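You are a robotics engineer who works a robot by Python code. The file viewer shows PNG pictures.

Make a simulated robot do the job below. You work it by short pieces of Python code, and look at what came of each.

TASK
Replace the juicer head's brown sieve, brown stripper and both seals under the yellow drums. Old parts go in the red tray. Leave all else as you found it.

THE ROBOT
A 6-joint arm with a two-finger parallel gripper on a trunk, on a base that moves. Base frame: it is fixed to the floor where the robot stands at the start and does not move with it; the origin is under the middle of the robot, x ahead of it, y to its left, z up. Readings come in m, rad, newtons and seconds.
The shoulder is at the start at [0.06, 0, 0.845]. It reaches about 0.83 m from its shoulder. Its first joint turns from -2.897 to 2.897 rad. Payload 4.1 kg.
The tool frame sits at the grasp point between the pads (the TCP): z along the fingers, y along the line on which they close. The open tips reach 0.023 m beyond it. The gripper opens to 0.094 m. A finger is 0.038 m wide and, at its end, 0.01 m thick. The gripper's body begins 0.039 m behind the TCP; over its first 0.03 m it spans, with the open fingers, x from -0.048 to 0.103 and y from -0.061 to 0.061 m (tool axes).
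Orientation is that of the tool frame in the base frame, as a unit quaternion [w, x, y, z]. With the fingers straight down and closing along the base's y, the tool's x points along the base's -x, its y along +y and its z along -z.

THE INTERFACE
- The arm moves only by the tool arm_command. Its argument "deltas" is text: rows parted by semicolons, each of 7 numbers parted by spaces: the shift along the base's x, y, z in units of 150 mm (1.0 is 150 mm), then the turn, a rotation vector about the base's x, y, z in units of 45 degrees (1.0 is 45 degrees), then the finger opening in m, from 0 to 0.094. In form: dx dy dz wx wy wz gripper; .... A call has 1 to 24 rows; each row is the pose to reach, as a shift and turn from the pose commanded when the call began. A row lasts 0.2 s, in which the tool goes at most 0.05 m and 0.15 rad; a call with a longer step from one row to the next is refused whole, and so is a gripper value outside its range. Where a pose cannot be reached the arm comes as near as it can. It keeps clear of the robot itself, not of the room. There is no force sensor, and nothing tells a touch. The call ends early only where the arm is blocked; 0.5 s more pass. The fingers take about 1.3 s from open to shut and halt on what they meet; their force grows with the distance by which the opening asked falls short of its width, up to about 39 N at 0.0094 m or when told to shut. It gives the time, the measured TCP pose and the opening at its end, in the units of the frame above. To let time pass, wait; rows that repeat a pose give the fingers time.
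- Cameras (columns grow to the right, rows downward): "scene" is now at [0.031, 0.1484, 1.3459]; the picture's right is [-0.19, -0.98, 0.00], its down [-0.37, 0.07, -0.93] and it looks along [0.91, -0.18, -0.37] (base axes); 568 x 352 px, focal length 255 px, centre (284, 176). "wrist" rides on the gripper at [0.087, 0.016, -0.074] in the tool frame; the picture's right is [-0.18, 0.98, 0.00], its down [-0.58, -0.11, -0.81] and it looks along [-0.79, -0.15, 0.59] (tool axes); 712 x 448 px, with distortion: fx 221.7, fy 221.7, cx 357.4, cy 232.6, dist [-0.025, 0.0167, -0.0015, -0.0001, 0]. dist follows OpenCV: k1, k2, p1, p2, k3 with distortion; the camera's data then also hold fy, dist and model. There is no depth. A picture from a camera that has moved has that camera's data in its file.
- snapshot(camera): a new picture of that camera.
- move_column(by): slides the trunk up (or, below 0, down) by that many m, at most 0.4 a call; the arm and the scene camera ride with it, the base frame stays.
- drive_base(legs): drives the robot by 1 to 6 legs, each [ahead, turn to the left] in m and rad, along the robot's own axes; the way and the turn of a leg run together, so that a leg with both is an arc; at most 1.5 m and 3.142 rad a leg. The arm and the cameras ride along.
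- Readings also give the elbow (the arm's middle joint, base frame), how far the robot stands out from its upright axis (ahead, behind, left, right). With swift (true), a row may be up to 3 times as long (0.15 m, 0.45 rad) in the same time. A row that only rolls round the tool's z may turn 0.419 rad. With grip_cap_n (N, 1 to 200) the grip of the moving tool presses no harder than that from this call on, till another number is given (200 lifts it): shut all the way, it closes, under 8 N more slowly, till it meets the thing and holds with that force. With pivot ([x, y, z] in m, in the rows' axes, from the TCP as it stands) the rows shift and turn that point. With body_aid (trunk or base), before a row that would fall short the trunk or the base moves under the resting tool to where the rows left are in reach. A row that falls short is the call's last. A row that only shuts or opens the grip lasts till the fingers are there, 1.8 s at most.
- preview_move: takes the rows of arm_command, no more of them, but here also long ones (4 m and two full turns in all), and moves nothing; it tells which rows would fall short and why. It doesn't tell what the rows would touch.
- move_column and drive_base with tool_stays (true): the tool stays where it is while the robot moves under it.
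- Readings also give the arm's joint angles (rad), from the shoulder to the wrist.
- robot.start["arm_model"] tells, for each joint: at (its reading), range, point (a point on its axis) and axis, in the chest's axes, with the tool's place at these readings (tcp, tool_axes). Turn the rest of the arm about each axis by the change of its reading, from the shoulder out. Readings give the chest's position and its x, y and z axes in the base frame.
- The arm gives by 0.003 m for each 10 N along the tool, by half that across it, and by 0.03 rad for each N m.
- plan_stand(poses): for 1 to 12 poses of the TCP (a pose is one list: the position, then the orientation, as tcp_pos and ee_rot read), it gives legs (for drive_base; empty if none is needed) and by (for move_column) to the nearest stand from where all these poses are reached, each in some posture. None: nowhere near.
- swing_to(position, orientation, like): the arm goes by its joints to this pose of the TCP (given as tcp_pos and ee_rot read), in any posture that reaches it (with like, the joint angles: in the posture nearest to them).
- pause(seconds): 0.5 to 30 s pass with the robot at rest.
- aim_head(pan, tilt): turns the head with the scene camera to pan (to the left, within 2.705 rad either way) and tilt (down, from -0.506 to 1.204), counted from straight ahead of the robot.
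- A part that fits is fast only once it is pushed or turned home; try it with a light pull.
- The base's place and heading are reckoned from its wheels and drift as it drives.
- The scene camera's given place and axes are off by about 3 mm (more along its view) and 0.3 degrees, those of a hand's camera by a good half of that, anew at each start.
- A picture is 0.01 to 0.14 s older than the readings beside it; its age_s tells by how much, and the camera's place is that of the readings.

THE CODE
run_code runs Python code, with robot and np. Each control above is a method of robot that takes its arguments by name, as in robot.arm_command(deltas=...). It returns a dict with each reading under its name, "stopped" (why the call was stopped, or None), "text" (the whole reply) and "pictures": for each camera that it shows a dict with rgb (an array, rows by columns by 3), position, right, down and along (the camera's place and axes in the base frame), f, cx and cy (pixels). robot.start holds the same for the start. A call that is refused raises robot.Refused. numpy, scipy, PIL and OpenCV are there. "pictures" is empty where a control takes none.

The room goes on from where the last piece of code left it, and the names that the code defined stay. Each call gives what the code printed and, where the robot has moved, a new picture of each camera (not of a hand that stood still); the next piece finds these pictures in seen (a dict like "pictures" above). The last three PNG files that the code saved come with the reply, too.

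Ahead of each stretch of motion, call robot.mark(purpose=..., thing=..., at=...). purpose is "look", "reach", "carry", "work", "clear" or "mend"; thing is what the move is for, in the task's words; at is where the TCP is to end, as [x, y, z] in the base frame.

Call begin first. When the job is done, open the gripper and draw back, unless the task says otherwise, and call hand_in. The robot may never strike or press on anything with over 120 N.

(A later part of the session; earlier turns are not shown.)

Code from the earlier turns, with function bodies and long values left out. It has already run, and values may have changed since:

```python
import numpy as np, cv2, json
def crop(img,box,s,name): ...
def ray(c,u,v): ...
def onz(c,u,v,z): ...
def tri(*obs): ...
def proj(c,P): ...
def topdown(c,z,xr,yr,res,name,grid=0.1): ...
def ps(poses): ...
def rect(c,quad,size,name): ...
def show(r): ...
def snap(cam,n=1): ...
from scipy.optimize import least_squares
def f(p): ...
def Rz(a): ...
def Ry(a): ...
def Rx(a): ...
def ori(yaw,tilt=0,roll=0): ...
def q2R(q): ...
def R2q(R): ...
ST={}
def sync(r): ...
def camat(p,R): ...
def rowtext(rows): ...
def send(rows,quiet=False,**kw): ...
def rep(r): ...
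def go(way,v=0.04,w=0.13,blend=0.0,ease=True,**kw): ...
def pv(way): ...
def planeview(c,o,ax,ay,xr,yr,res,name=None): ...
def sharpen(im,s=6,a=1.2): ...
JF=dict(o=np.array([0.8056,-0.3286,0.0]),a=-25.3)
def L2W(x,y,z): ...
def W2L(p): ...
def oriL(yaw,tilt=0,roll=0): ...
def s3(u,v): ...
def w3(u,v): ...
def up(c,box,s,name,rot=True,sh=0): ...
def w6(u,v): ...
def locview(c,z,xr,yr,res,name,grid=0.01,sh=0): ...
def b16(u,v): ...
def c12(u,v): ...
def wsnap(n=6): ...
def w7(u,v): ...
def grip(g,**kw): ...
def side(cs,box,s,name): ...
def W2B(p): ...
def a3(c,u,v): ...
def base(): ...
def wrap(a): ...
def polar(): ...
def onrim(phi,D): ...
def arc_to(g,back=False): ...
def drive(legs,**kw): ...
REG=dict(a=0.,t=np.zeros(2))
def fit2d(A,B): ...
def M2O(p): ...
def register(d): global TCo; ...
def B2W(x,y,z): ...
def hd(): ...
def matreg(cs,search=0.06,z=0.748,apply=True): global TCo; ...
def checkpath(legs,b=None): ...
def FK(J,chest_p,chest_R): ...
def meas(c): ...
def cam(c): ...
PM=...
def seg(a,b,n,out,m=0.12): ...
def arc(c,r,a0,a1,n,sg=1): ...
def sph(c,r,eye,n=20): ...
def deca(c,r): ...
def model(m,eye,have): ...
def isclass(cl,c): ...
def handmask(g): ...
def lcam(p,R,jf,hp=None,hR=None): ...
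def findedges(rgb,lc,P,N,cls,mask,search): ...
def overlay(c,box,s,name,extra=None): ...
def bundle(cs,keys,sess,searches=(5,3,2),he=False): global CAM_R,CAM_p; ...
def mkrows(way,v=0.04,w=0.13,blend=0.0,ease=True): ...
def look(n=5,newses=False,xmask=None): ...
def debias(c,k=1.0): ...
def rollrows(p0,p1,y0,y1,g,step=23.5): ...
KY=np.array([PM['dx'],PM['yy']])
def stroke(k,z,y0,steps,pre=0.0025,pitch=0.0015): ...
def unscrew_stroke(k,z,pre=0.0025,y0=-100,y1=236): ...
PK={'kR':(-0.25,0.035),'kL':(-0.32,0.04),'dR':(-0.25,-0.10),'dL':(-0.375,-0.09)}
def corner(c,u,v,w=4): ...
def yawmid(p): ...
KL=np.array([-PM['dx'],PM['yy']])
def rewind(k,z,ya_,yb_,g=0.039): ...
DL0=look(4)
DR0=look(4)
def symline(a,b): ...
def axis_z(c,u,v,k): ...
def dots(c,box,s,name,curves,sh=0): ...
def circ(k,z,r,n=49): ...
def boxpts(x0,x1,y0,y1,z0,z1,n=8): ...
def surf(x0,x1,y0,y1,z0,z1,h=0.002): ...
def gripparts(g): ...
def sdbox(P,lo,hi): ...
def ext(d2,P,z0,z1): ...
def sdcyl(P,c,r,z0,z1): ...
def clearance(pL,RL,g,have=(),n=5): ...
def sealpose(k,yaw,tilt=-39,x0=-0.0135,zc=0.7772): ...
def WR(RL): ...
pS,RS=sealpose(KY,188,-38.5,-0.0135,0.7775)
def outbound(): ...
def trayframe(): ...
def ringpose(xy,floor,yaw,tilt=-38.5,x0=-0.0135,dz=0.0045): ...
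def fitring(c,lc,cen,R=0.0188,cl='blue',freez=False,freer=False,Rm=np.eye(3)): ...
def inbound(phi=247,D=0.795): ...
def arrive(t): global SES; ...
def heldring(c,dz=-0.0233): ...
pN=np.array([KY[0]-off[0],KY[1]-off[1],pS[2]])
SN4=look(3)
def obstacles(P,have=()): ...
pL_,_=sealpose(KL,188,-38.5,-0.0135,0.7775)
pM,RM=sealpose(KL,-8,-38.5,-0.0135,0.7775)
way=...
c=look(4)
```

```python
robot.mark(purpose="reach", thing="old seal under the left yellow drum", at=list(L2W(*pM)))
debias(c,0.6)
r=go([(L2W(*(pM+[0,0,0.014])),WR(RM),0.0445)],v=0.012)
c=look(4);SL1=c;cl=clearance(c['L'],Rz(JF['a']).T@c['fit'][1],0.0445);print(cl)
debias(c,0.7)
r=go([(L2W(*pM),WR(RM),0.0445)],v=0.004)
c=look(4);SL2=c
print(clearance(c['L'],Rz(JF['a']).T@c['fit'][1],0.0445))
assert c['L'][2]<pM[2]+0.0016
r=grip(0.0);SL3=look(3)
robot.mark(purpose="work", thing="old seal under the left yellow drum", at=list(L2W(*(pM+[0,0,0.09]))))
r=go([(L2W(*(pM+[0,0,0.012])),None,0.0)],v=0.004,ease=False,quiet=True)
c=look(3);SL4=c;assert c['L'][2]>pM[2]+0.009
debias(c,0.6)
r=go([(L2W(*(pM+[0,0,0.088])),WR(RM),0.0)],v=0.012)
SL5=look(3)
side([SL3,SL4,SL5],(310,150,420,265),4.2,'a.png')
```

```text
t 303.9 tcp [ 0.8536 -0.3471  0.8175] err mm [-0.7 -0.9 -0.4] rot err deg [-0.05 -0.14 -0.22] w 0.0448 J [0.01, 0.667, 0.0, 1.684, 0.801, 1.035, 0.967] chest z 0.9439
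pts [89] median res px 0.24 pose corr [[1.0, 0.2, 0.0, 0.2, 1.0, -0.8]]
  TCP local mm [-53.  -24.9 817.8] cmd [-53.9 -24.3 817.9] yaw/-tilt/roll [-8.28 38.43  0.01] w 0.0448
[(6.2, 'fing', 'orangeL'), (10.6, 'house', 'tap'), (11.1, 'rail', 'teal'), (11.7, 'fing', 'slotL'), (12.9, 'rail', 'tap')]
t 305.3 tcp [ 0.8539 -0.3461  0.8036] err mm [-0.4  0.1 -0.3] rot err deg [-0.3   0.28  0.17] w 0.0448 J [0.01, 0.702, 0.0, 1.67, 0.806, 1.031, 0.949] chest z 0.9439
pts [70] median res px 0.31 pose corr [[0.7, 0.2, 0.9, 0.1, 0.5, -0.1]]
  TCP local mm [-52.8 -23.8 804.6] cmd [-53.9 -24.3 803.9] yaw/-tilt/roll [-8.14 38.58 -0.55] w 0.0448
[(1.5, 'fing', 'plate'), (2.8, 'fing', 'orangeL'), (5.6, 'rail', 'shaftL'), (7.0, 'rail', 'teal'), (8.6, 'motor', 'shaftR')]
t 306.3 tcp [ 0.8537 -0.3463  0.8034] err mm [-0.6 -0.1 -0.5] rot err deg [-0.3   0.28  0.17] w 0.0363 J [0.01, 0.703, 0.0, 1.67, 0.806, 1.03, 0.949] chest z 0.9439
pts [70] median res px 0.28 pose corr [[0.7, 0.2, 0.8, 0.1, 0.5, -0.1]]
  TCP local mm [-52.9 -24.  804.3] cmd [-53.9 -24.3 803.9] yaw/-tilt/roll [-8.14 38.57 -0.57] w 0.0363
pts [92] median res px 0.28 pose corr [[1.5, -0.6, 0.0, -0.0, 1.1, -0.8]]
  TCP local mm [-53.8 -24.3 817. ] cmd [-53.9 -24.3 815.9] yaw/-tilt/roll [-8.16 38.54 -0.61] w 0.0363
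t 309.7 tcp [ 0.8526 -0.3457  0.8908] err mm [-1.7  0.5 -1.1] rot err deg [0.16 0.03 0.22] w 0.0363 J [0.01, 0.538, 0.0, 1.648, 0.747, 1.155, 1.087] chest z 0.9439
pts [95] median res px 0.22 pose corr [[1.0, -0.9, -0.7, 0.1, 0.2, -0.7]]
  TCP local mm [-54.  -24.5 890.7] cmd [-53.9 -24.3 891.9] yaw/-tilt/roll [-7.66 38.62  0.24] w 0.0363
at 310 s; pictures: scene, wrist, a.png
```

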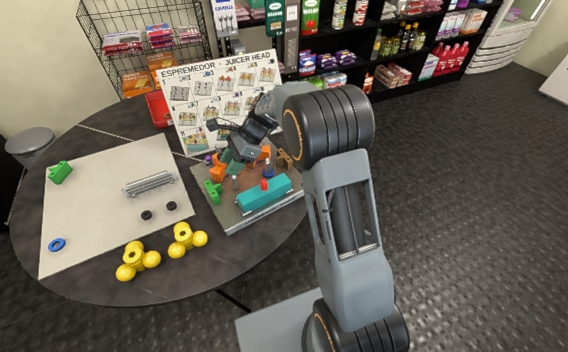

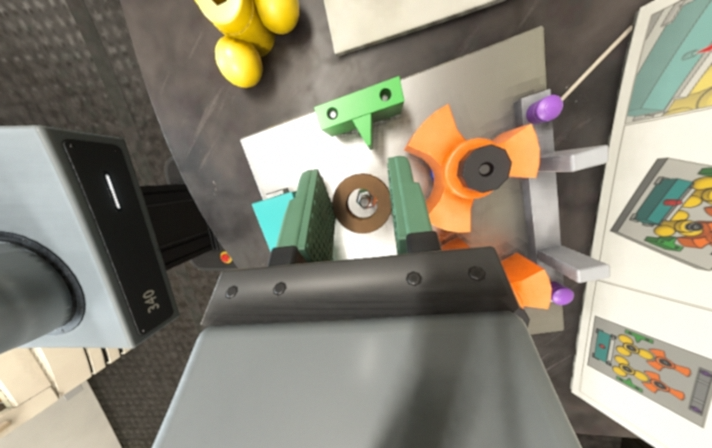

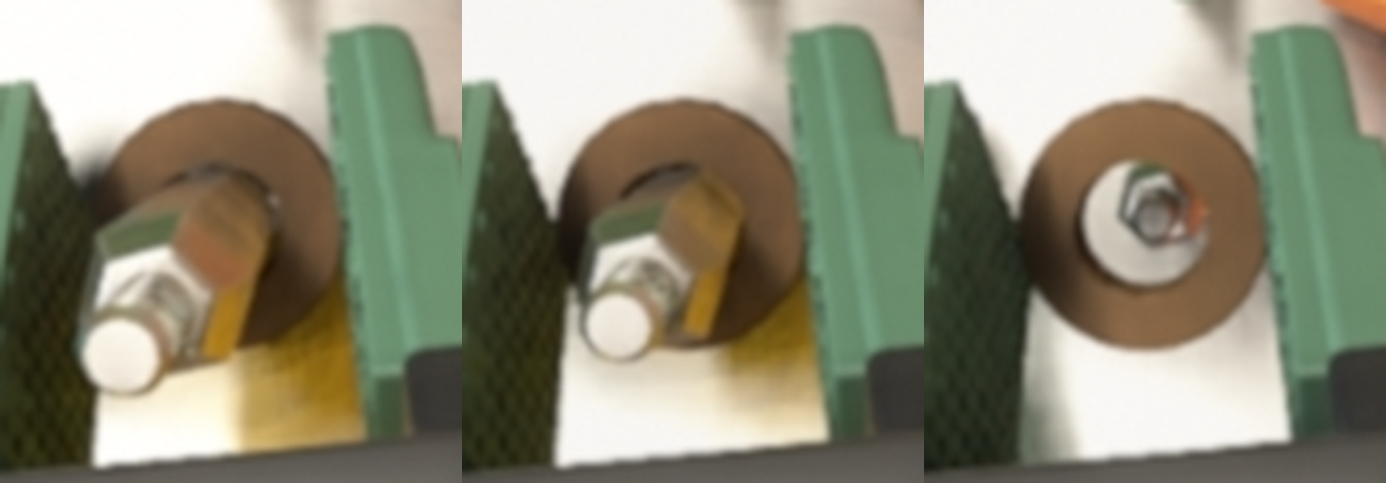

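```python
robot.mark(purpose="carry", thing="second old seal to the red tray", at=[1.08,0.28,0.78])
carry=B2W(0.35,-0.32,0.99);Rc=ori(hd()-135,-38.5)
way=[(L2W(*(pM+[0.01,-0.005,0.145])),None,0.0),(carry,Rc,0.0)]
pv([(p,R if R is not None else ST['R']) for p,R,g in way])
r=go(way,blend=0.03)
leg=outbound()
r=drive([leg])
Sx=snap('scene',3);Wx=wsnap(3);matreg([Sx],z=0.746)
T_,tc,el,es,ya=trayframe();print(T_,tc,ya)
dots(cam(Wx),(60,0,660,270),2.3,'a.png',[(np.vstack([np.linspace([*T_[i],0.781],[*T_[(i+1)%4],0.781],20) for i in range(4)]),'cyan')]);
pT,RT=ringpose(tc+0.062*el-0.033*es,0.7448,ya+180-10)
way=[(pT+np.array([0,0.0,0.11]),RT,0.0),(pT+np.array([0,0,0.012]),RT,0.0)]
pv([(p,R) for p,R,g in way]+[(pT,RT)])
```

```text
every row is in reach
t 313.2 tcp [ 1.0644 -0.7579  0.9901] err mm [-1.6  0.8  0.1] rot err deg [ 0.05 -0.22  0.08] w 0.0363 J [1.08, 0.304, 0.0, 1.684, 0.646, 1.422, 1.079] chest z 0.9439
end [ 0.5976 -0.833 ] 165.0 rim gap 0.097 foot gap 0.091 other 1.097
t 318.2 tcp [ 0.3592 -0.4211  0.9903] q [-0.321 -0.228  0.916 -0.077] w 0.0363 base [0.5963, -0.831, 2.833] J [1.08, 0.302, 0.0, 1.684, 0.646, 1.422, 1.079] chest z 0.9439 stopped None
polar [249.519   0.829 162.319]
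end [0.0903 0.0237] 78.9 rim gap 0.161 foot gap 0.165 other 0.27
t 323.9 tcp [0.4869 0.3129 0.9908] q [-0.291  0.437  0.837  0.154] w 0.0363 base [0.1122, 0.0258, 1.383] J [1.079, 0.302, 0.0, 1.684, 0.646, 1.422, 1.079] chest z 0.944 stopped None
polar [174.117   0.778  79.24 ]
matreg a -1.36 t [ 0.1672 -0.0002] inliers 59 / 63 normals sv [5.7 5.2]
polar [174.376   0.83   79.125]
end [0.7108 0.6592] 14.1 rim gap 0.106 foot gap 0.105 other 0.165
t 330.2 tcp [1.1296 0.4623 0.9913] q [-0.17   0.806  0.491  0.283] w 0.0363 base [0.6994, 0.6657, 0.301] J [1.08, 0.302, 0.0, 1.684, 0.646, 1.422, 1.079] chest z 0.9451 stopped None
polar [108.311   0.76   17.246]
matreg a 1.04 t [ 0.1796 -0.0335] inliers 55 / 79 normals sv [5.7 4.7]
polar [109.29    0.765  17.246]
[[1.0029 0.1495]
 [1.1184 0.3542]
 [1.2872 0.2608]
 [1.1747 0.0571]] [1.1458 0.2054] 60.833224852070266
every row is in reach
at 330 s; pictures: scene, wrist, a.png
```

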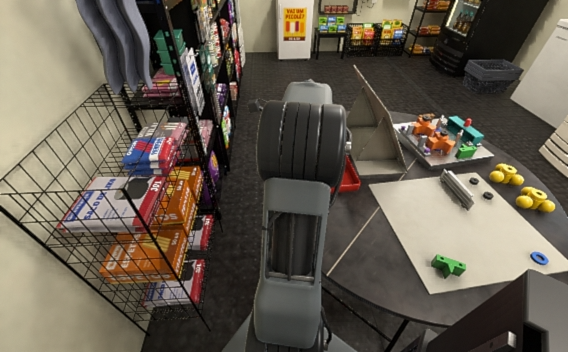

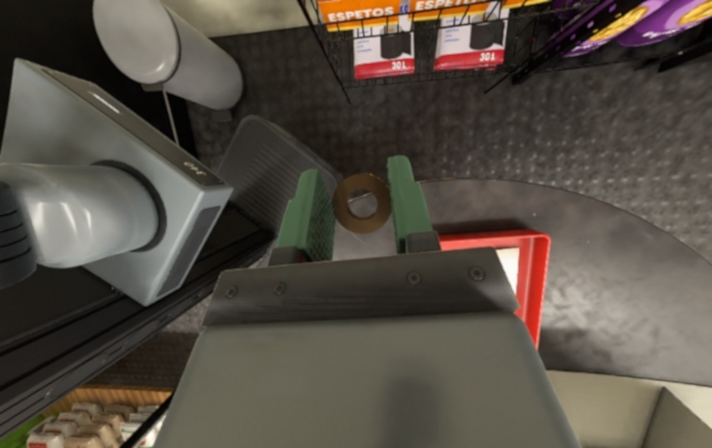

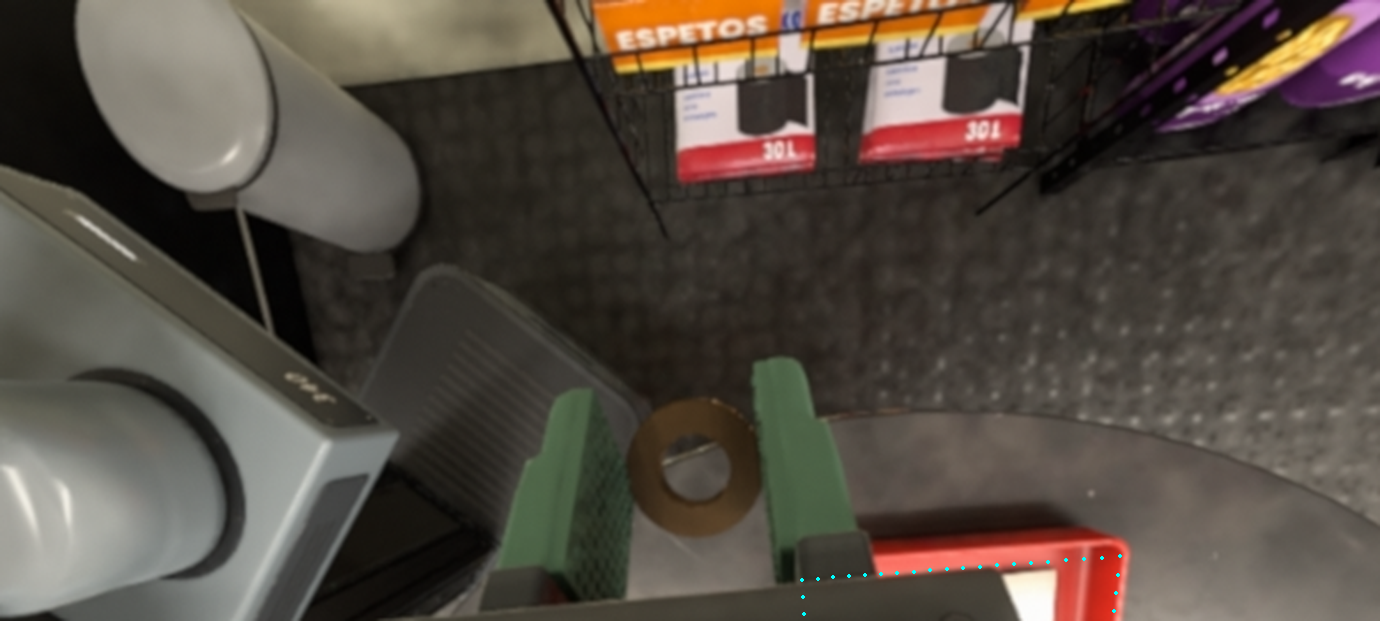

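```python
tc2=tc+0.011*el+0.006*es
pT,RT=ringpose(tc2+0.06*el-0.032*es,0.7445,ya+180-6)
robot.mark(purpose="carry", thing="second old seal into the red tray", at=list(pT))
r=go([(pT+np.array([0,0.0,0.11]),RT,0.0),(pT+np.array([0,0,0.012]),RT,0.0)],blend=0.03)
r=go([(pT,RT,0.0)],v=0.005)
robot.mark(purpose="clear", thing="second old seal", at=list(pT+[0,0,0.1]))
r=grip(0.047);Wa=wsnap(2)
carry=B2W(0.30,-0.36,0.97);Rc=ori(hd()-140,-38.5)
r=go([(pT+[0,0.0,0.09],RT,0.047),(carry,Rc,0.047)],blend=0.03)
side([Wa],(200,60,520,265),3.5,'a.png')
robot.mark(purpose="reach", thing="second new blue seal", at=[*M2O((0.34,-0.01)),0.777])
leg=arc_to(onrim(172+REG['a'],0.81),back=True);b,g=checkpath([leg]);assert g>0.04
drive([leg]);Sx=snap('scene',3);matreg([Sx],z=0.747)
```

```text
t 332.7 tcp [1.1555 0.278  0.7892] err mm [-0.1  1.   1.8] rot err deg [0.06 0.07 0.23] w 0.0363 J [1.274, 1.052, 0.0, 1.056, 0.634, 1.36, 0.963] chest z 0.9451
t 333.9 tcp [1.1555 0.2781 0.7756] err mm [-0.1  1.1  0.2] rot err deg [0.06 0.07 0.23] w 0.0363 J [1.274, 1.075, 0.0, 1.051, 0.637, 1.344, 0.953] chest z 0.9452
t 334.7 tcp [1.1549 0.2784 0.7755] err mm [-0.7  1.4  0.1] rot err deg [0.15 0.11 0.26] w 0.047 J [1.274, 1.073, 0.0, 1.056, 0.637, 1.342, 0.951] chest z 0.9451
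t 337.2 tcp [1.0918 0.4115 0.9674] err mm [-0.8  0.7 -2.6] rot err deg [-0.09  0.05 -0.21] w 0.047 J [1.223, 0.339, 0.0, 1.702, 0.634, 1.403, 1.014] chest z 0.9451
end [0.1481 0.0417] 79.8 rim gap 0.118 foot gap 0.108 other 0.148
t 341.8 tcp [0.5777 0.2773 0.9678] q [-0.282  0.479  0.814  0.167] w 0.047 base [0.1643, 0.054, 1.372] J [1.222, 0.342, 0.0, 1.698, 0.63, 1.407, 1.009] chest z 0.9438 stopped None
polar [172.017   0.796  78.61 ]
matreg a -1.33 t [ 0.1895 -0.015 ] inliers 54 / 57 normals sv [5.7 4.7]
polar [171.154   0.806  78.61 ]
at 342 s; pictures: scene, wrist, a.png
```

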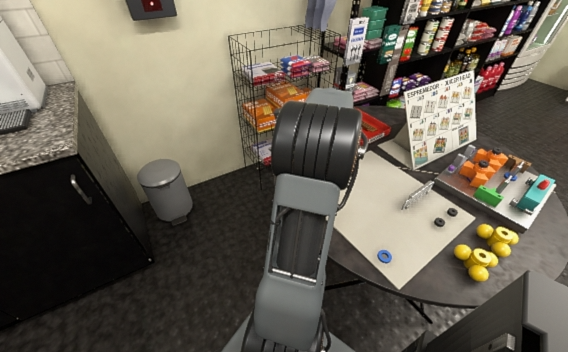

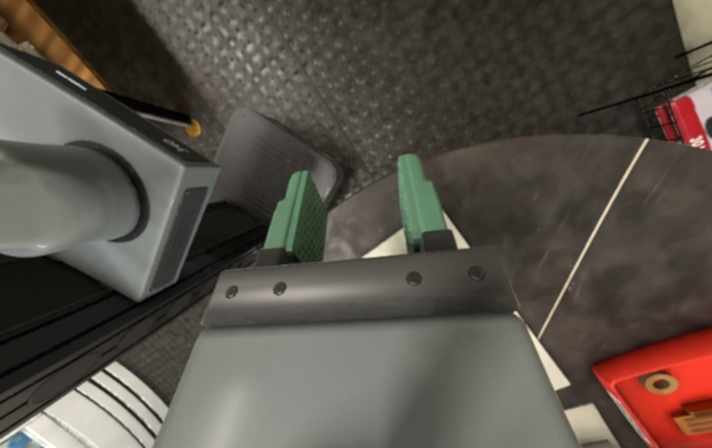

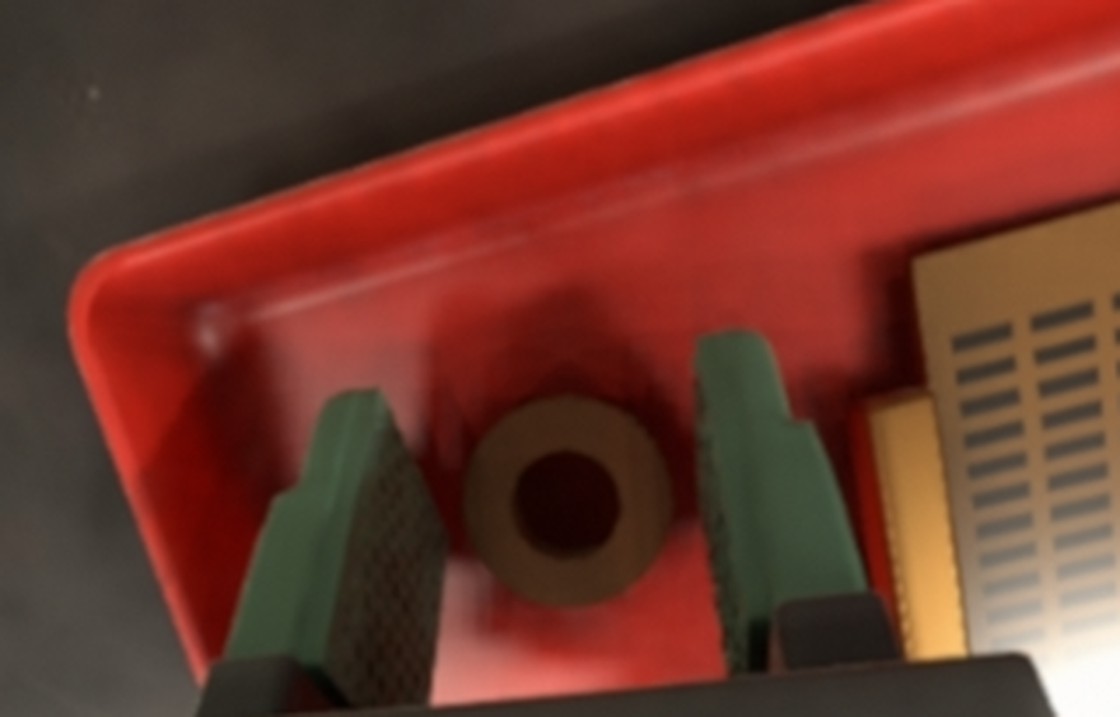

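```python
rg=onz(Sx,385,256.5,0.754);b=base();sh=b[:2]+0.06*np.array([np.cos(b[2]),np.sin(b[2])]);az=np.degrees(np.arctan2(*(rg[:2]-sh)[::-1]));print(rg,az)
yg=az-70
pG,RG=ringpose(rg[:2],0.746,yg)
robot.mark(purpose="reach", thing="second new blue seal", at=list(pG))
way=[(pG+[0.01,0.04,0.12],RG,0.047),(pG+[0,0,0.035],RG,0.047)]
t_=robot.preview_move(deltas=rowtext(way+[(pG,RG,0.047)]))['text'];print(t_);assert 'every row' in t_
r=go(way,blend=0.03)
Wb=wsnap(4);k=cam(Wb)
m=(Wb['rgb'][:,:,2].astype(int)-Wb['rgb'][:,:,0]>60);m[265:]=False;m[:,:250]=False;m[:,470:]=False;vv,uu=np.nonzero(m)
g1=fitring(Wb,k,onz(k,uu.mean(),vv.mean(),0.754),freer=True)
```

```text
[ 0.5248 -0.0447  0.754 ] -24.31531289447647
every row is in reach
t 344.9 tcp [ 0.5254 -0.0483  0.8119] err mm [ 0.8  0.2 -0. ] rot err deg [ 0.17  0.16 -0.09] w 0.047 J [2.051, 0.552, 0.0, 1.922, 0.592, 1.164, 0.593] chest z 0.9438
  ring n 36 res 0.11 centre [528.8 -40.4 754. ] R 19.04
at 345 s; pictures: scene, wrist
```

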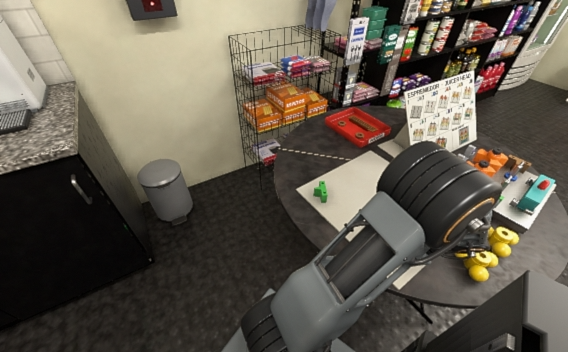

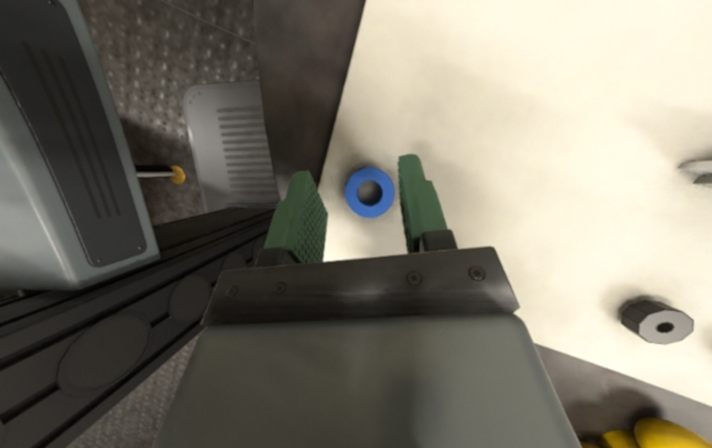

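```python
Wb['fit']=meas(Wb);debias(Wb,0.6)
pG,RG=ringpose(g1[:2],0.7458,yg,x0=-0.013)
r=go([(pG+[0,0,0.012],RG,0.046)],v=0.01,quiet=True)
r=go([(pG,RG,0.046)],v=0.004)
Wc=wsnap(4);k=cam(Wc);g2=fitring(Wc,k,g1,freer=True)
want=ringpose(g2[:2],0.7458,yg,x0=-0.013)[0];e=want-meas(Wc)[0];print('left to go',e*1000)
if np.linalg.norm(e[:2])>0.001: send([(ST['p']+e*[0.8,0.8,0.5],RG,0.042)],quiet=True)
r=grip(0.0);assert r['gripper_width']>0.03
robot.mark(purpose="carry", thing="second new blue seal to the left shaft", at=[*M2O((0.74,-0.33)),0.80])
carry=B2W(0.30,-0.35,0.97);Rc=ori(hd()-140,-38.5)
r=go([(ST['p']+[0,0.003,0.07],RG,0.0),(carry,Rc,0.0)],blend=0.03)
Wd=wsnap(3);side([SL5,Wd],(310,150,420,265),6,'a.png')
leg=arc_to(onrim(246+REG['a'],0.785),back=True);b,g=checkpath([leg]);assert g>0.04
drive([leg]);Sx=snap('scene',2);matreg([Sx],z=0.746)
t=wrap(np.radians(58+REG['a'])-base()[2])*1.02;b,g=checkpath([[0,t]])
```

```text
t 347.6 tcp [ 0.5292 -0.0445  0.7779] err mm [0.7 0.1 1.5] rot err deg [-0.02 -0.02  0.45] w 0.0465 J [2.039, 0.635, 0.0, 1.909, 0.614, 1.105, 0.546] chest z 0.944
  ring n 30 res 0.10 centre [529.1 -40.5 754. ] R 19.04
left to go [-0.5609 -0.0798 -1.1658]
t 348.9 tcp [ 0.5277 -0.0461  0.7777] err mm [-0.8 -1.5  1.3] rot err deg [-0.02 -0.02  0.45] w 0.036 J [2.04, 0.634, 0.0, 1.909, 0.614, 1.103, 0.548] chest z 0.9438
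t 352.1 tcp [0.5645 0.2795 0.968 ] err mm [-2.2  0.4 -2. ] rot err deg [-0.27 -0.03 -0.17] w 0.036 J [1.215, 0.304, 0.0, 1.751, 0.635, 1.391, 1.018] chest z 0.9438
end [ 0.6247 -0.7795] 159.2 rim gap 0.12 foot gap 0.118 other 0.262
t 357.5 tcp [ 0.4926 -0.351   0.9683] q [-0.328 -0.135  0.934 -0.05 ] w 0.036 base [0.6253, -0.7874, 2.723] J [1.216, 0.309, 0.0, 1.745, 0.641, 1.398, 1.007] chest z 0.9438 stopped None
polar [244.963   0.792 156.016]
matreg a -3.39 t [0.2165 0.0084] inliers 48 / 51 normals sv [5.  4.8]
polar [243.24    0.799 156.016]
end [ 0.6253 -0.7874] 52.6 rim gap 0.065 foot gap 0.054 other 1.038
at 358 s; pictures: scene, wrist, a.png
```

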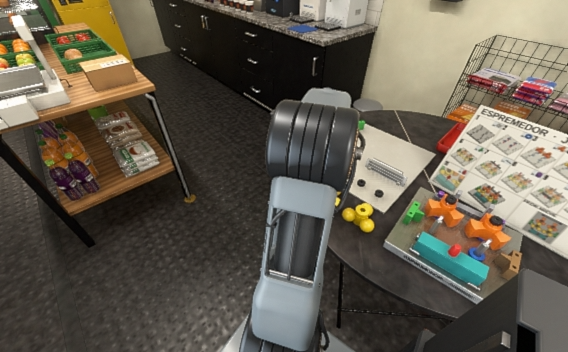

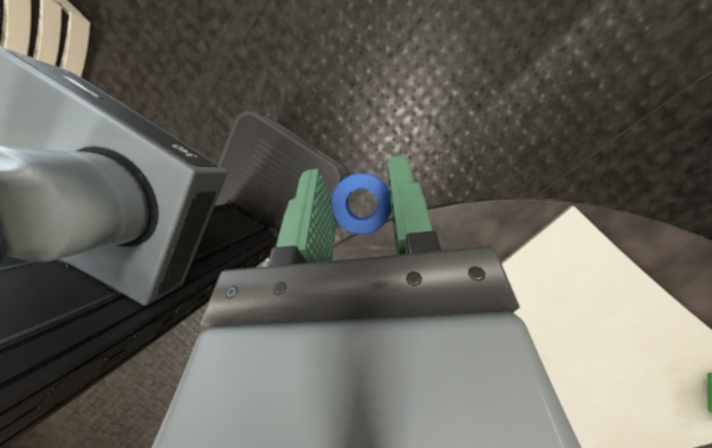

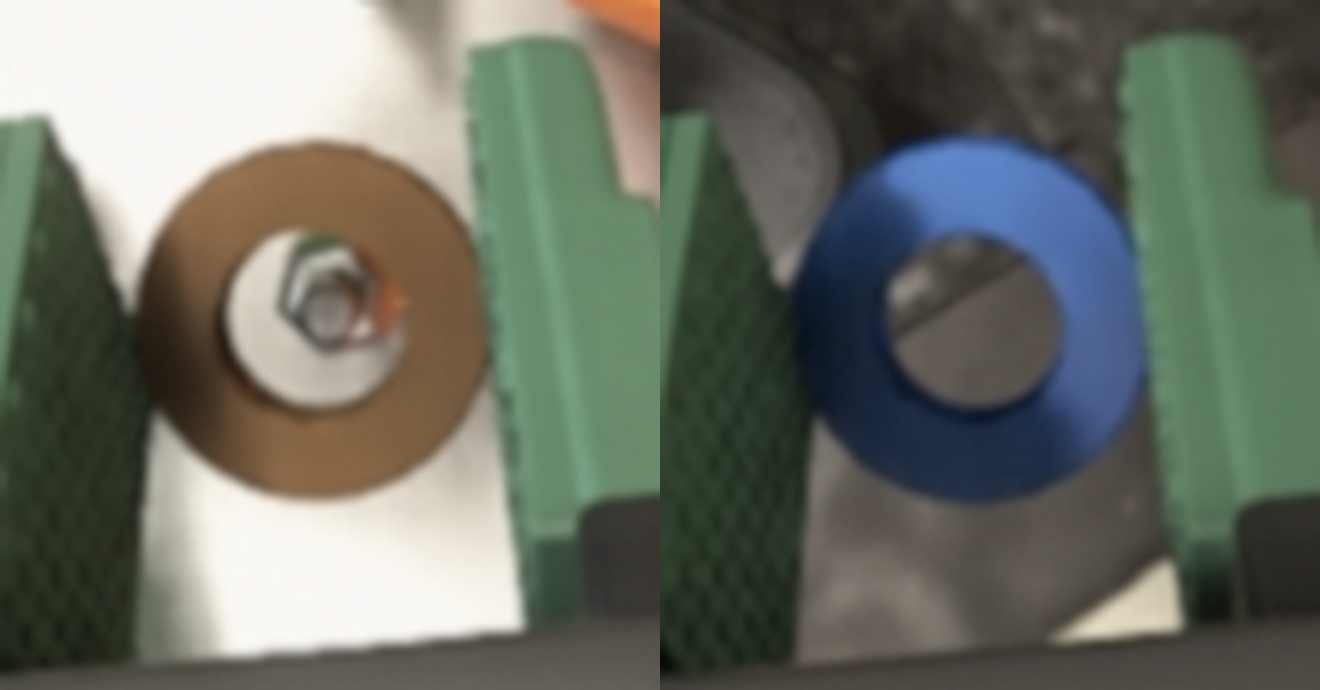

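```python
S=arrive(t)
robot.mark(purpose="carry", thing="second new blue seal onto the left shaft", at=list(L2W(*pM)))
way=[(L2W(*(pM+[0.03,-0.02,0.145])),WR(RM),0.0),(L2W(*(pM+[0,0,0.105])),WR(RM),0.0)]
t_=robot.preview_move(deltas=rowtext(way+[(L2W(*pM),WR(RM),0)]))['text'];assert 'every row' in t_,t_
r=go(way,blend=0.03)
c=look(5,newses=True);SN0=c
off=heldring(c);print('ring minus TCP',off*1000)
assert np.linalg.norm(off[:2]-[-0.0037,0.0005])<0.003
debias(c,0.7)
pN=np.array([KL[0]-off[0],KL[1]-off[1],pM[2]])
r=go([(L2W(*(pN+[0,0,0.069])),WR(RM),0.0)],v=0.01)
c=look(4);SN1=c;o2=heldring(c);print('ring off axis mm',(c['L']+o2)[:2]*1000-KL*1000)
side([SN1],(320,165,405,245),7,'a.png');overlay(c,(100,0,620,270),2.5,'b.png')
```

```text
t 362.1 tcp [ 1.0784 -0.7356  0.9679] q [-0.247  0.632  0.7    0.222] w 0.036 base [0.6246, -0.7846, 0.976] J [1.216, 0.311, 0.0, 1.745, 0.641, 1.398, 1.005] chest z 0.9442 stopped None
polar [243.105   0.797  55.921]
matreg a -0.41 t [ 0.1758 -0.0104] inliers 85 / 86 normals sv [6.6 6.4]
polar [246.185   0.8    55.921]
{'o': array([ 0.9762, -0.3457,  0.    ]), 'a': np.float64(-25.650531026965556)} [ 0.2609 -0.3072  0.9679]
t 366.7 tcp [ 0.9173 -0.3409  0.9074] err mm [ 0.2  3.4 -1.5] rot err deg [-0.2   0.09  0.23] w 0.036 J [0.209, 0.504, 0.0, 1.646, 0.691, 1.257, 1.033] chest z 0.9442
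pts [93] median res px 0.15 pose corr [[0.0, -0.0, -0.2, 0.2, 0.3, 0.0]]
  TCP local mm [-53.1 -22.2 906.9] cmd [-52.6 -24.6 908.9] yaw/-tilt/roll [-7.84 38.53 -0.25] w 0.036
  ring n 29 res 0.11 centre [-57.7 -21.6 883.6] R 18.99
ring minus TCP [ -4.613    0.6031 -23.3   ]
t 368.1 tcp [ 0.9163 -0.3449  0.8741] err mm [-0.6 -1.   1.2] rot err deg [ 0.16 -0.2  -0.25] w 0.036 J [0.213, 0.546, 0.0, 1.693, 0.716, 1.182, 0.972] chest z 0.9442
pts [98] median res px 0.19 pose corr [[0.1, 0.0, -0.2, 0.1, 0.4, 0.0]]
  TCP local mm [-52.3 -25.  873.6] cmd [-53.  -24.4 872.9] yaw/-tilt/roll [-7.99 38.5   0.35] w 0.036
  ring n 29 res 0.09 centre [-56.8 -24.1 850.3] R 19.01
ring off axis mm [ 0.7781 -0.3753]
at 368 s; pictures: scene, wrist, a.png, b.png
```

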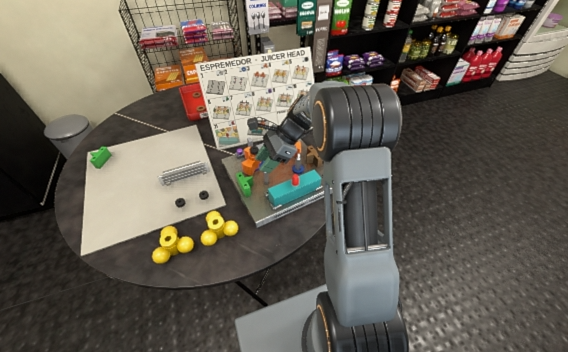

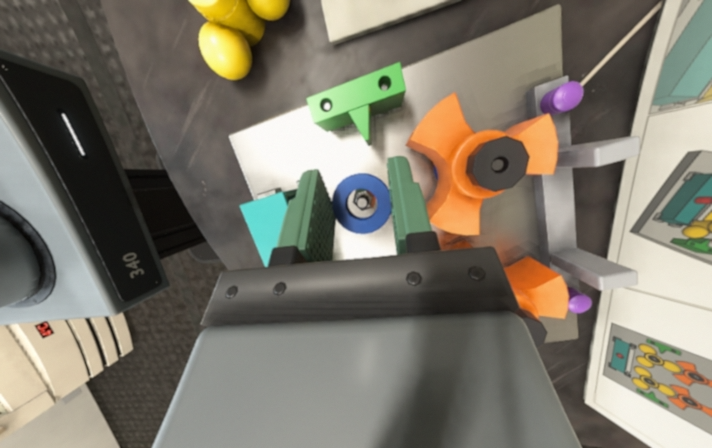

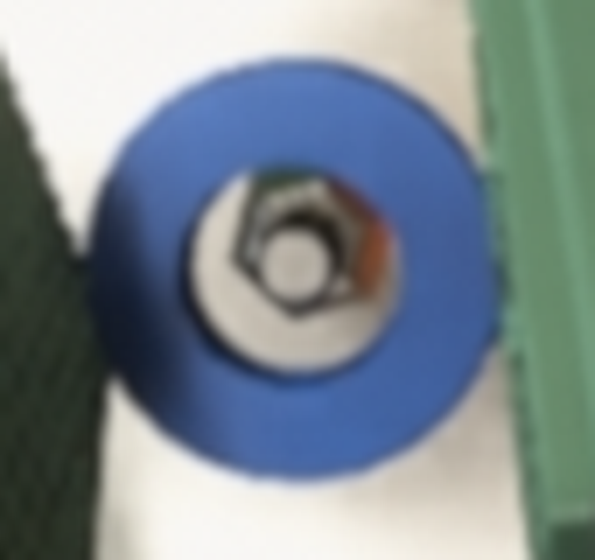

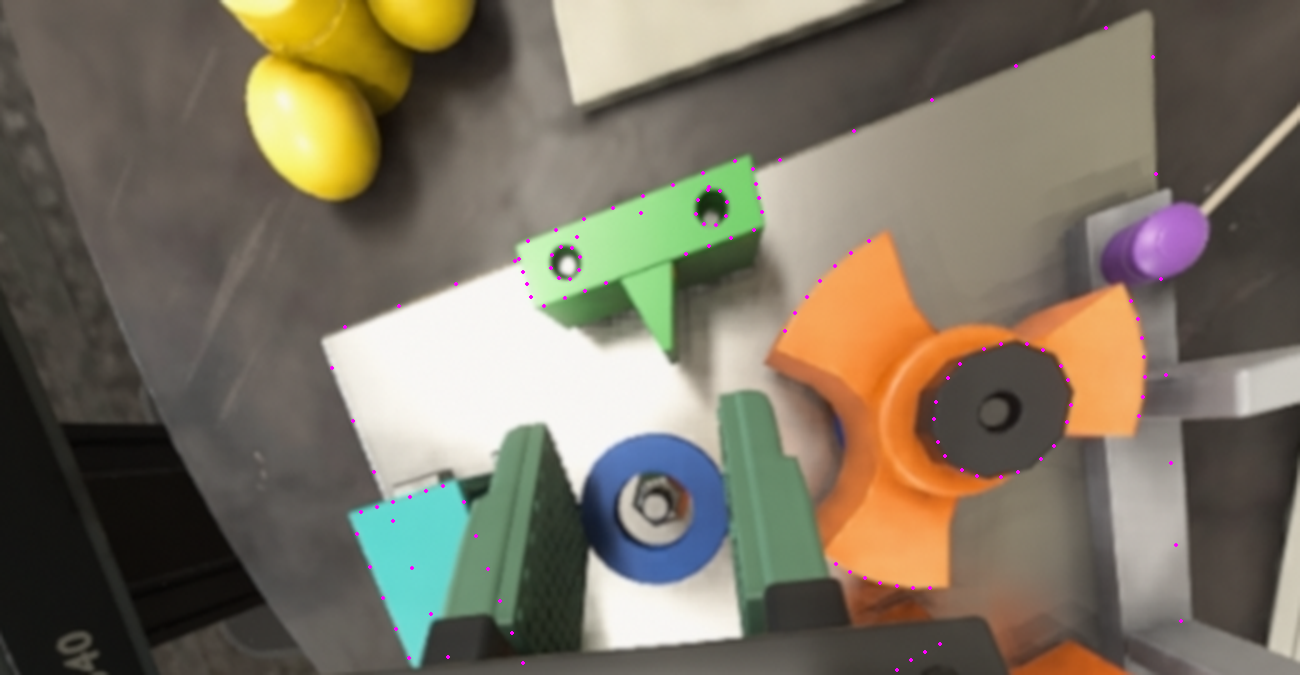

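```python
debias(c,0.7)
r=go([(L2W(*(pN+[0,0,0.010])),WR(RM),0.0)],v=0.007)
c=look(4);SN2=c;o2=heldring(c);print('ring off axis mm',(c['L']+o2)[:2]*1000-KL*1000)
assert c['L'][2]<pN[2]+0.0125
robot.mark(purpose="work", thing="new blue seal on the left shaft", at=list(L2W(*pN)))
r=go([(L2W(*(pN+[0,0,-0.0035])),WR(RM),0.0)],v=0.003)
c=look(4);SN3=c
assert c['L'][2]<pN[2]+0.001
robot.mark(purpose="clear", thing="new blue seal on the left shaft", at=list(L2W(*(pN+[0,0,0.1]))))
r=send([(L2W(*(pN+[0,0,-0.0003])),WR(RM),0.0),(L2W(*(pN+[0,0,-0.0003])),WR(RM),0.0445)],quiet=True);SN4=look(3)
debias(SN4,0.5)
r=go([(L2W(*(pN+[0,0,0.03])),WR(RM),0.0445)],v=0.012,ease=False,quiet=True)
robot.mark(purpose="reach", thing="right yellow drum", at=list(L2W(*PK['dR'],0.8075)))
way=[(L2W(*(pN+[0,0,0.115])),WR(RM),0.0445),(L2W(-0.22,-0.09,0.915),oriL(0,-6),0.056),(L2W(*PK['dR'],0.85),oriL(0),0.056)]
r=go(way,v=0.035,blend=0.02)
D0=look(4)
dots(SN4,(310,150,420,265),5,'a.png',[(circ(KL,0.781,0.0188),'magenta')]);
def drumpts(x,eye,Rm=np.eye(3)):
    Ps=[];Ns=[]
    for a in (90,210,330):
        cc=np.array([x[0]+PM['bd']*np.cos(np.radians(a+x[3])),x[1]+PM['bd']*np.sin(np.radians(a+x[3])),x[2]]);P,N=sph(cc,PM['br'],eye,36);Ps.append(P);Ns.append(N)
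    return np.vstack(Ps),np.vstack(Ns)
def fitdrum(c,x0,sz=1.0,srchs=(8,4,2)):
    """x = centre x, y, ball height, yaw (deg), local frame"""
    lc=lcam(*c['fit'],c['JF']);x0=np.array(x0,float);x=np.zeros(4);sc=np.array([1e-3,1e-3,1e-3,1]);mask=handmask(c['g'])
    for srch in srchs:
        P,N=drumpts(x0+x*sc,lc['position']);idx,q,nn=findedges(c['rgb'],lc,P,N,['yellow']*len(P),mask,srch)
        s=least_squares(lambda x:np.r_[((proj(lc,drumpts(x0+x*sc,lc['position'])[0][idx])-q)*nn).sum(1),0.01*x[[0,1,3]],x[2]*0.3/sz],x,loss='cauchy',f_scale=0.2*srch);x=s.x
    o=x0+x*sc;print('  drum n',len(idx),'res %.2f'%np.median(np.abs(s.fun[:-4])),np.round(o*[1000,1000,1000,1],2));return o
print('check on seated drums');fitdrum(DR0,[*KY,0.8037,0]);fitdrum(DL0,[*KL,0.8037,0])
dR=fitdrum(D0,[*PK['dR'],0.7615,0])
dots(D0,(250,20,470,260),4,'b.png',[(drumpts(dR,lcam(*D0['fit'],D0['JF'])['position'])[0],'magenta')]);
```

```text
t 370.4 tcp [ 0.9168 -0.3439  0.8133] err mm [-0.1  0.  -0.6] rot err deg [ 0.19 -0.1  -0.24] w 0.036 J [0.211, 0.66, 0.0, 1.71, 0.759, 1.084, 0.876] chest z 0.9442
pts [90] median res px 0.21 pose corr [[-0.2, 0.6, 1.3, 0.0, 0.4, 0.4]]
  TCP local mm [-53.3 -23.7 815. ] cmd [-53.  -24.4 813.9] yaw/-tilt/roll [-8.03 38.51  0.24] w 0.036
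  ring n 18 res 0.17 centre [-58.2 -22.8 791.7] R 18.74
ring off axis mm [-0.5777  0.9053]
t 371.8 tcp [ 0.915  -0.3432  0.8028] err mm [-1.9  0.7  2.4] rot err deg [-0.03  0.04  0.12] w 0.036 J [0.209, 0.689, 0.0, 1.702, 0.764, 1.073, 0.86] chest z 0.9444
pts [70] median res px 0.31 pose corr [[0.8, 0.7, 0.1, -0.1, 0.5, -0.3]]
  TCP local mm [-53.2 -23.4 803.2] cmd [-53.  -24.4 800.4] yaw/-tilt/roll [-7.93 38.58 -0.05] w 0.036
pts [70] median res px 0.24 pose corr [[0.6, -0.1, 0.5, 0.0, 1.0, -0.1]]
  TCP local mm [-53.7 -24.2 804.1] cmd [-53.  -24.4 803.6] yaw/-tilt/roll [-7.93 38.61 -0.04] w 0.0449
t 376.7 tcp [ 0.7057 -0.3256  0.8499] err mm [-0.8  1.  -0.1] rot err deg [-0.06  0.25 -0.06] w 0.0557 J [-0.482, 0.346, 0.0, 1.96, 0.005, 0.838, 1.901] chest z 0.9442
pts [30] median res px 0.70 pose corr [[0.6, 0.0, 0.4, 0.0, -0.3, -0.0]]
  TCP local mm [-249.7  -99.6  850.5] cmd [-250. -100.  850.] yaw/-tilt/roll [-0.04  0.15 -0.17] w 0.0557
check on seated drums
  drum n 51 res 0.41 [ 57.91 -23.22 803.85  -0.3 ]
  drum n 50 res 0.20 [-57.91 -23.27 802.95  -0.03]
  drum n 87 res 0.12 [-248.09 -100.26  762.54    0.06]
at 377 s; pictures: scene, wrist, a.png, b.png
```

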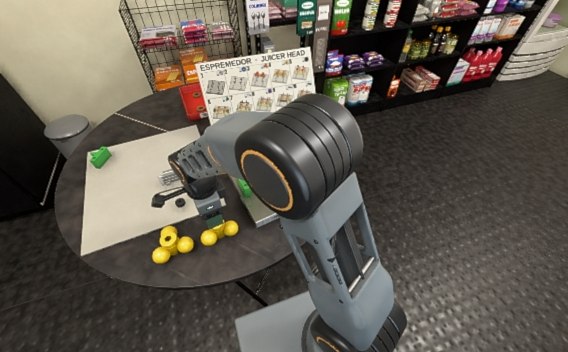

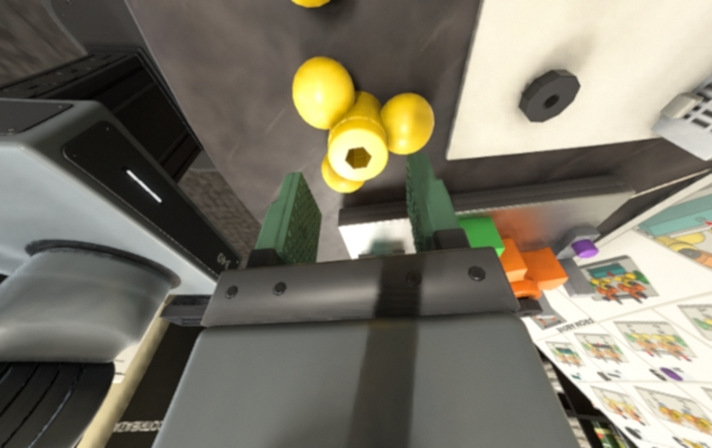

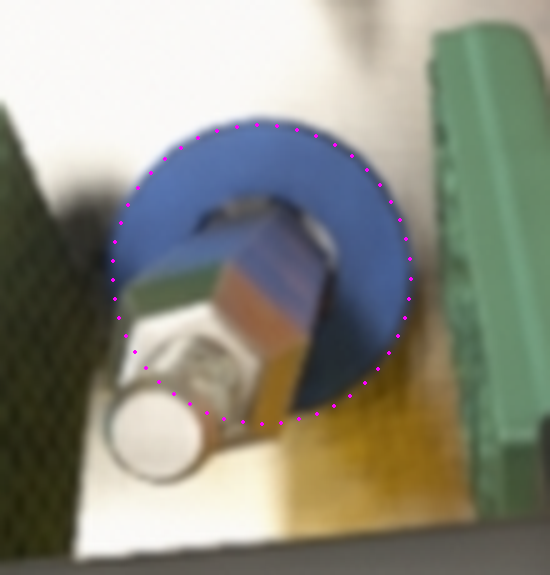

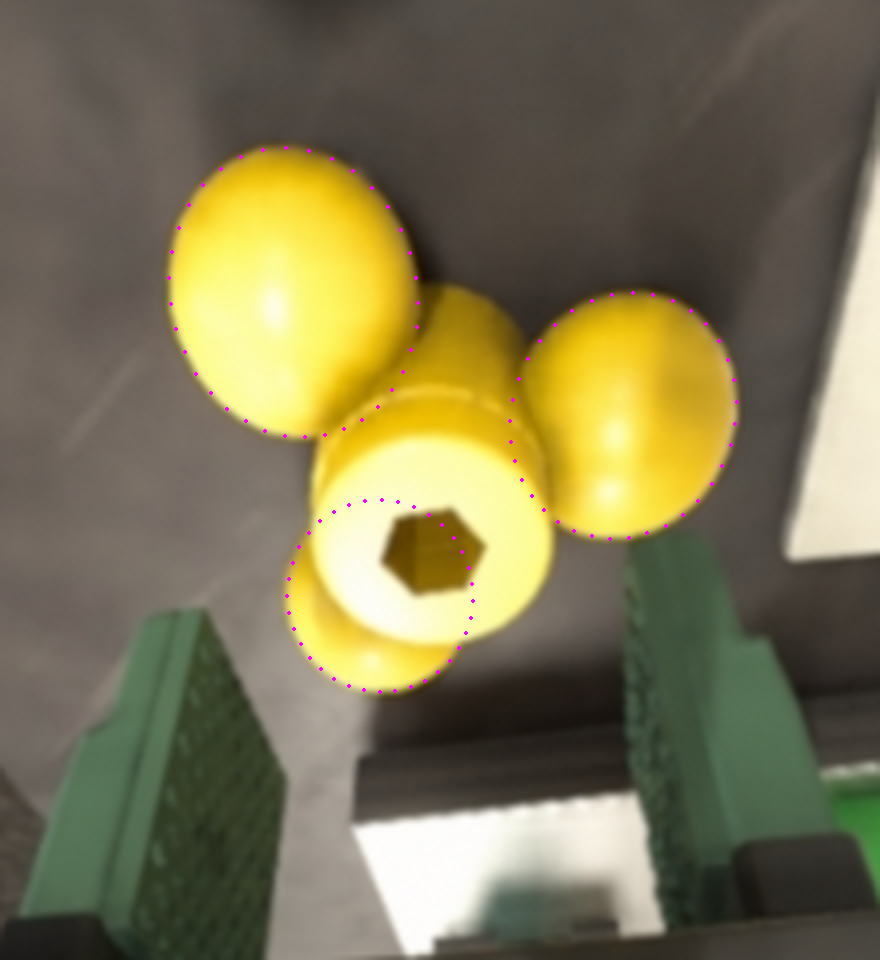

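```python
import inspect
from PIL import Image
Image.fromarray(D0['rgb'].astype(np.uint8)).save('d0.png')
```

```text
at 377 s; pictures: d0.png
```

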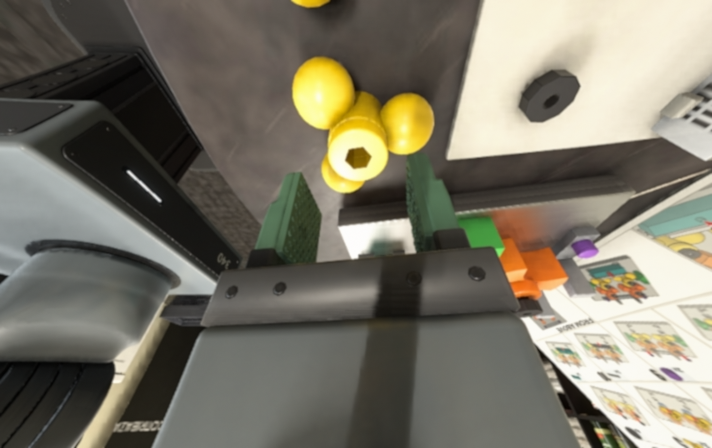

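```python
print(PM)
lc=lcam(*D0['fit'],D0['JF'])
zt=dR[2]+(0.836-0.8037)
hub=fitring(D0,lc,np.array([dR[0],dR[1],zt]),R=0.020,cl='yellow')
hexp=np.array([[dR[0]+0.0095*np.cos(np.radians(a)),dR[1]+0.0095*np.sin(np.radians(a)),zt] for a in range(0,360,60)])
dots(D0,(270,40,450,210),5,'a.png',[(circ(dR,zt,0.020),(255,0,255)),(hexp,(0,255,255)),(drumpts(dR,lc['position'])[0],(255,0,0))])
S=snap('scene',3);Image.fromarray(S['rgb']).resize((1136,704),Image.LANCZOS).save('b.png')
```

```text
{'tx': np.float64(0.07909890483820081), 'ty0': np.float64(-0.12363272488149318), 'ty1': -0.0845, 'tz': np.float64(0.8228772868540664), 'dx': np.float64(0.05760020823038451), 'oy': np.float64(0.0565848004389696), 'yy': np.float64(-0.023753364369385317), 'Ro': np.float64(0.04964777512166492), 'oz': np.float64(0.8217942859428906), 'kr': np.float64(0.014802669939431376), 'kz': np.float64(0.8530398530964134), 'hr': np.float64(0.004411987655498409), 'bd': np.float64(0.03579491410546104), 'bz': np.float64(0.8036676998005099), 'br': np.float64(0.020686014006138814), 'sx0': np.float64(0.12025229889158949), 'sx1': np.float64(0.13793616075714688), 'sy0': np.float64(-0.046646322512828166), 'sy1': np.float64(0.022615375930458467), 'sz': np.float64(0.8126359157338464), 'shd': np.float64(0.02183569068141851), 'px': np.float64(0.14842669912323178), 'py0': np.float64(-0.1413105872064305), 'py1': np.float64(0.14563861683307935), 'pz': np.float64(0.7720967050384417)}
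  ring n 29 res 0.44 centre [-249.3 -100.2  794.8] R 20.0
at 377 s; pictures: a.png, b.png
```

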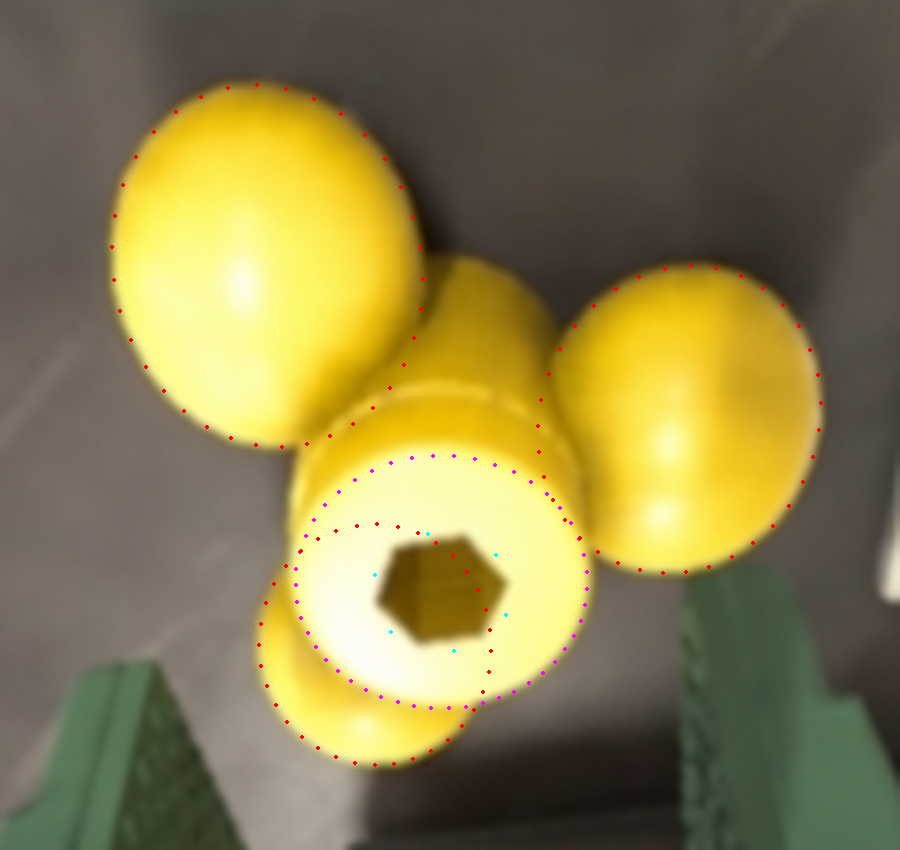

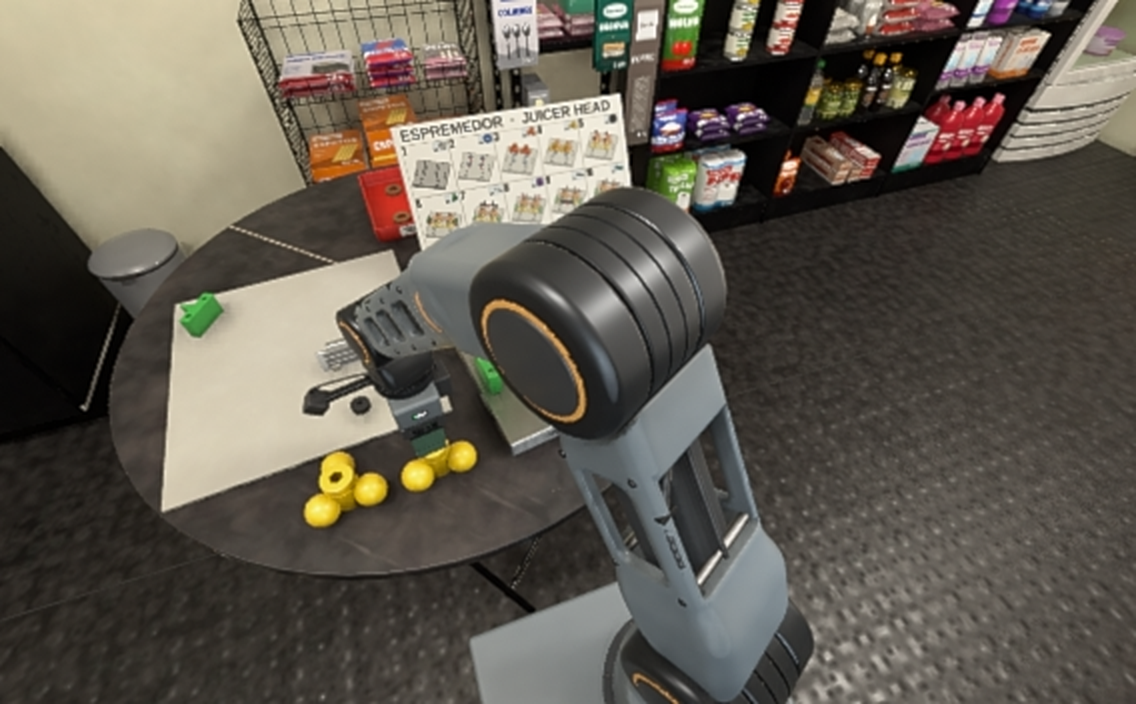

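```python
debias(D0,0.7)
pg=L2W(-0.2485,-0.1003,0.8085)
robot.mark(purpose='reach',thing='right yellow drum',at=[float(x) for x in pg])
r=go([(pg,oriL(0),0.050)],v=0.02,quiet=True)
r=grip(0.0)
D1=look(5)
d1=fitdrum(D1,dR)
print('drum rel TCP',np.round((d1[:3]-D1['L'])*1000,2),d1[3]-D1['E'][0])
```

```text
t 379.7 tcp [ 0.7088 -0.3285  0.8079] err mm [ 1.1 -1.  -0.6] rot err deg [ 0.    0.   -0.17] w 0.0395 J [-0.482, 0.428, 0.0, 1.991, 0.0, 0.724, 1.902] chest z 0.9442
pts [16] median res px 0.83 pose corr [[0.2, -0.2, 0.4, 0.1, -0.2, -0.3]]
  TCP local mm [-247.1 -100.8  808.8] cmd [-248.5 -100.3  808.5] yaw/-tilt/roll [-0.07 -0.03 -0.01] w 0.0395
  drum n 64 res 0.15 [-247.1  -100.67  762.16    0.13]
drum rel TCP [  0.02   0.16 -46.66] 0.20140398513765206
at 380 s; pictures: scene, wrist
```

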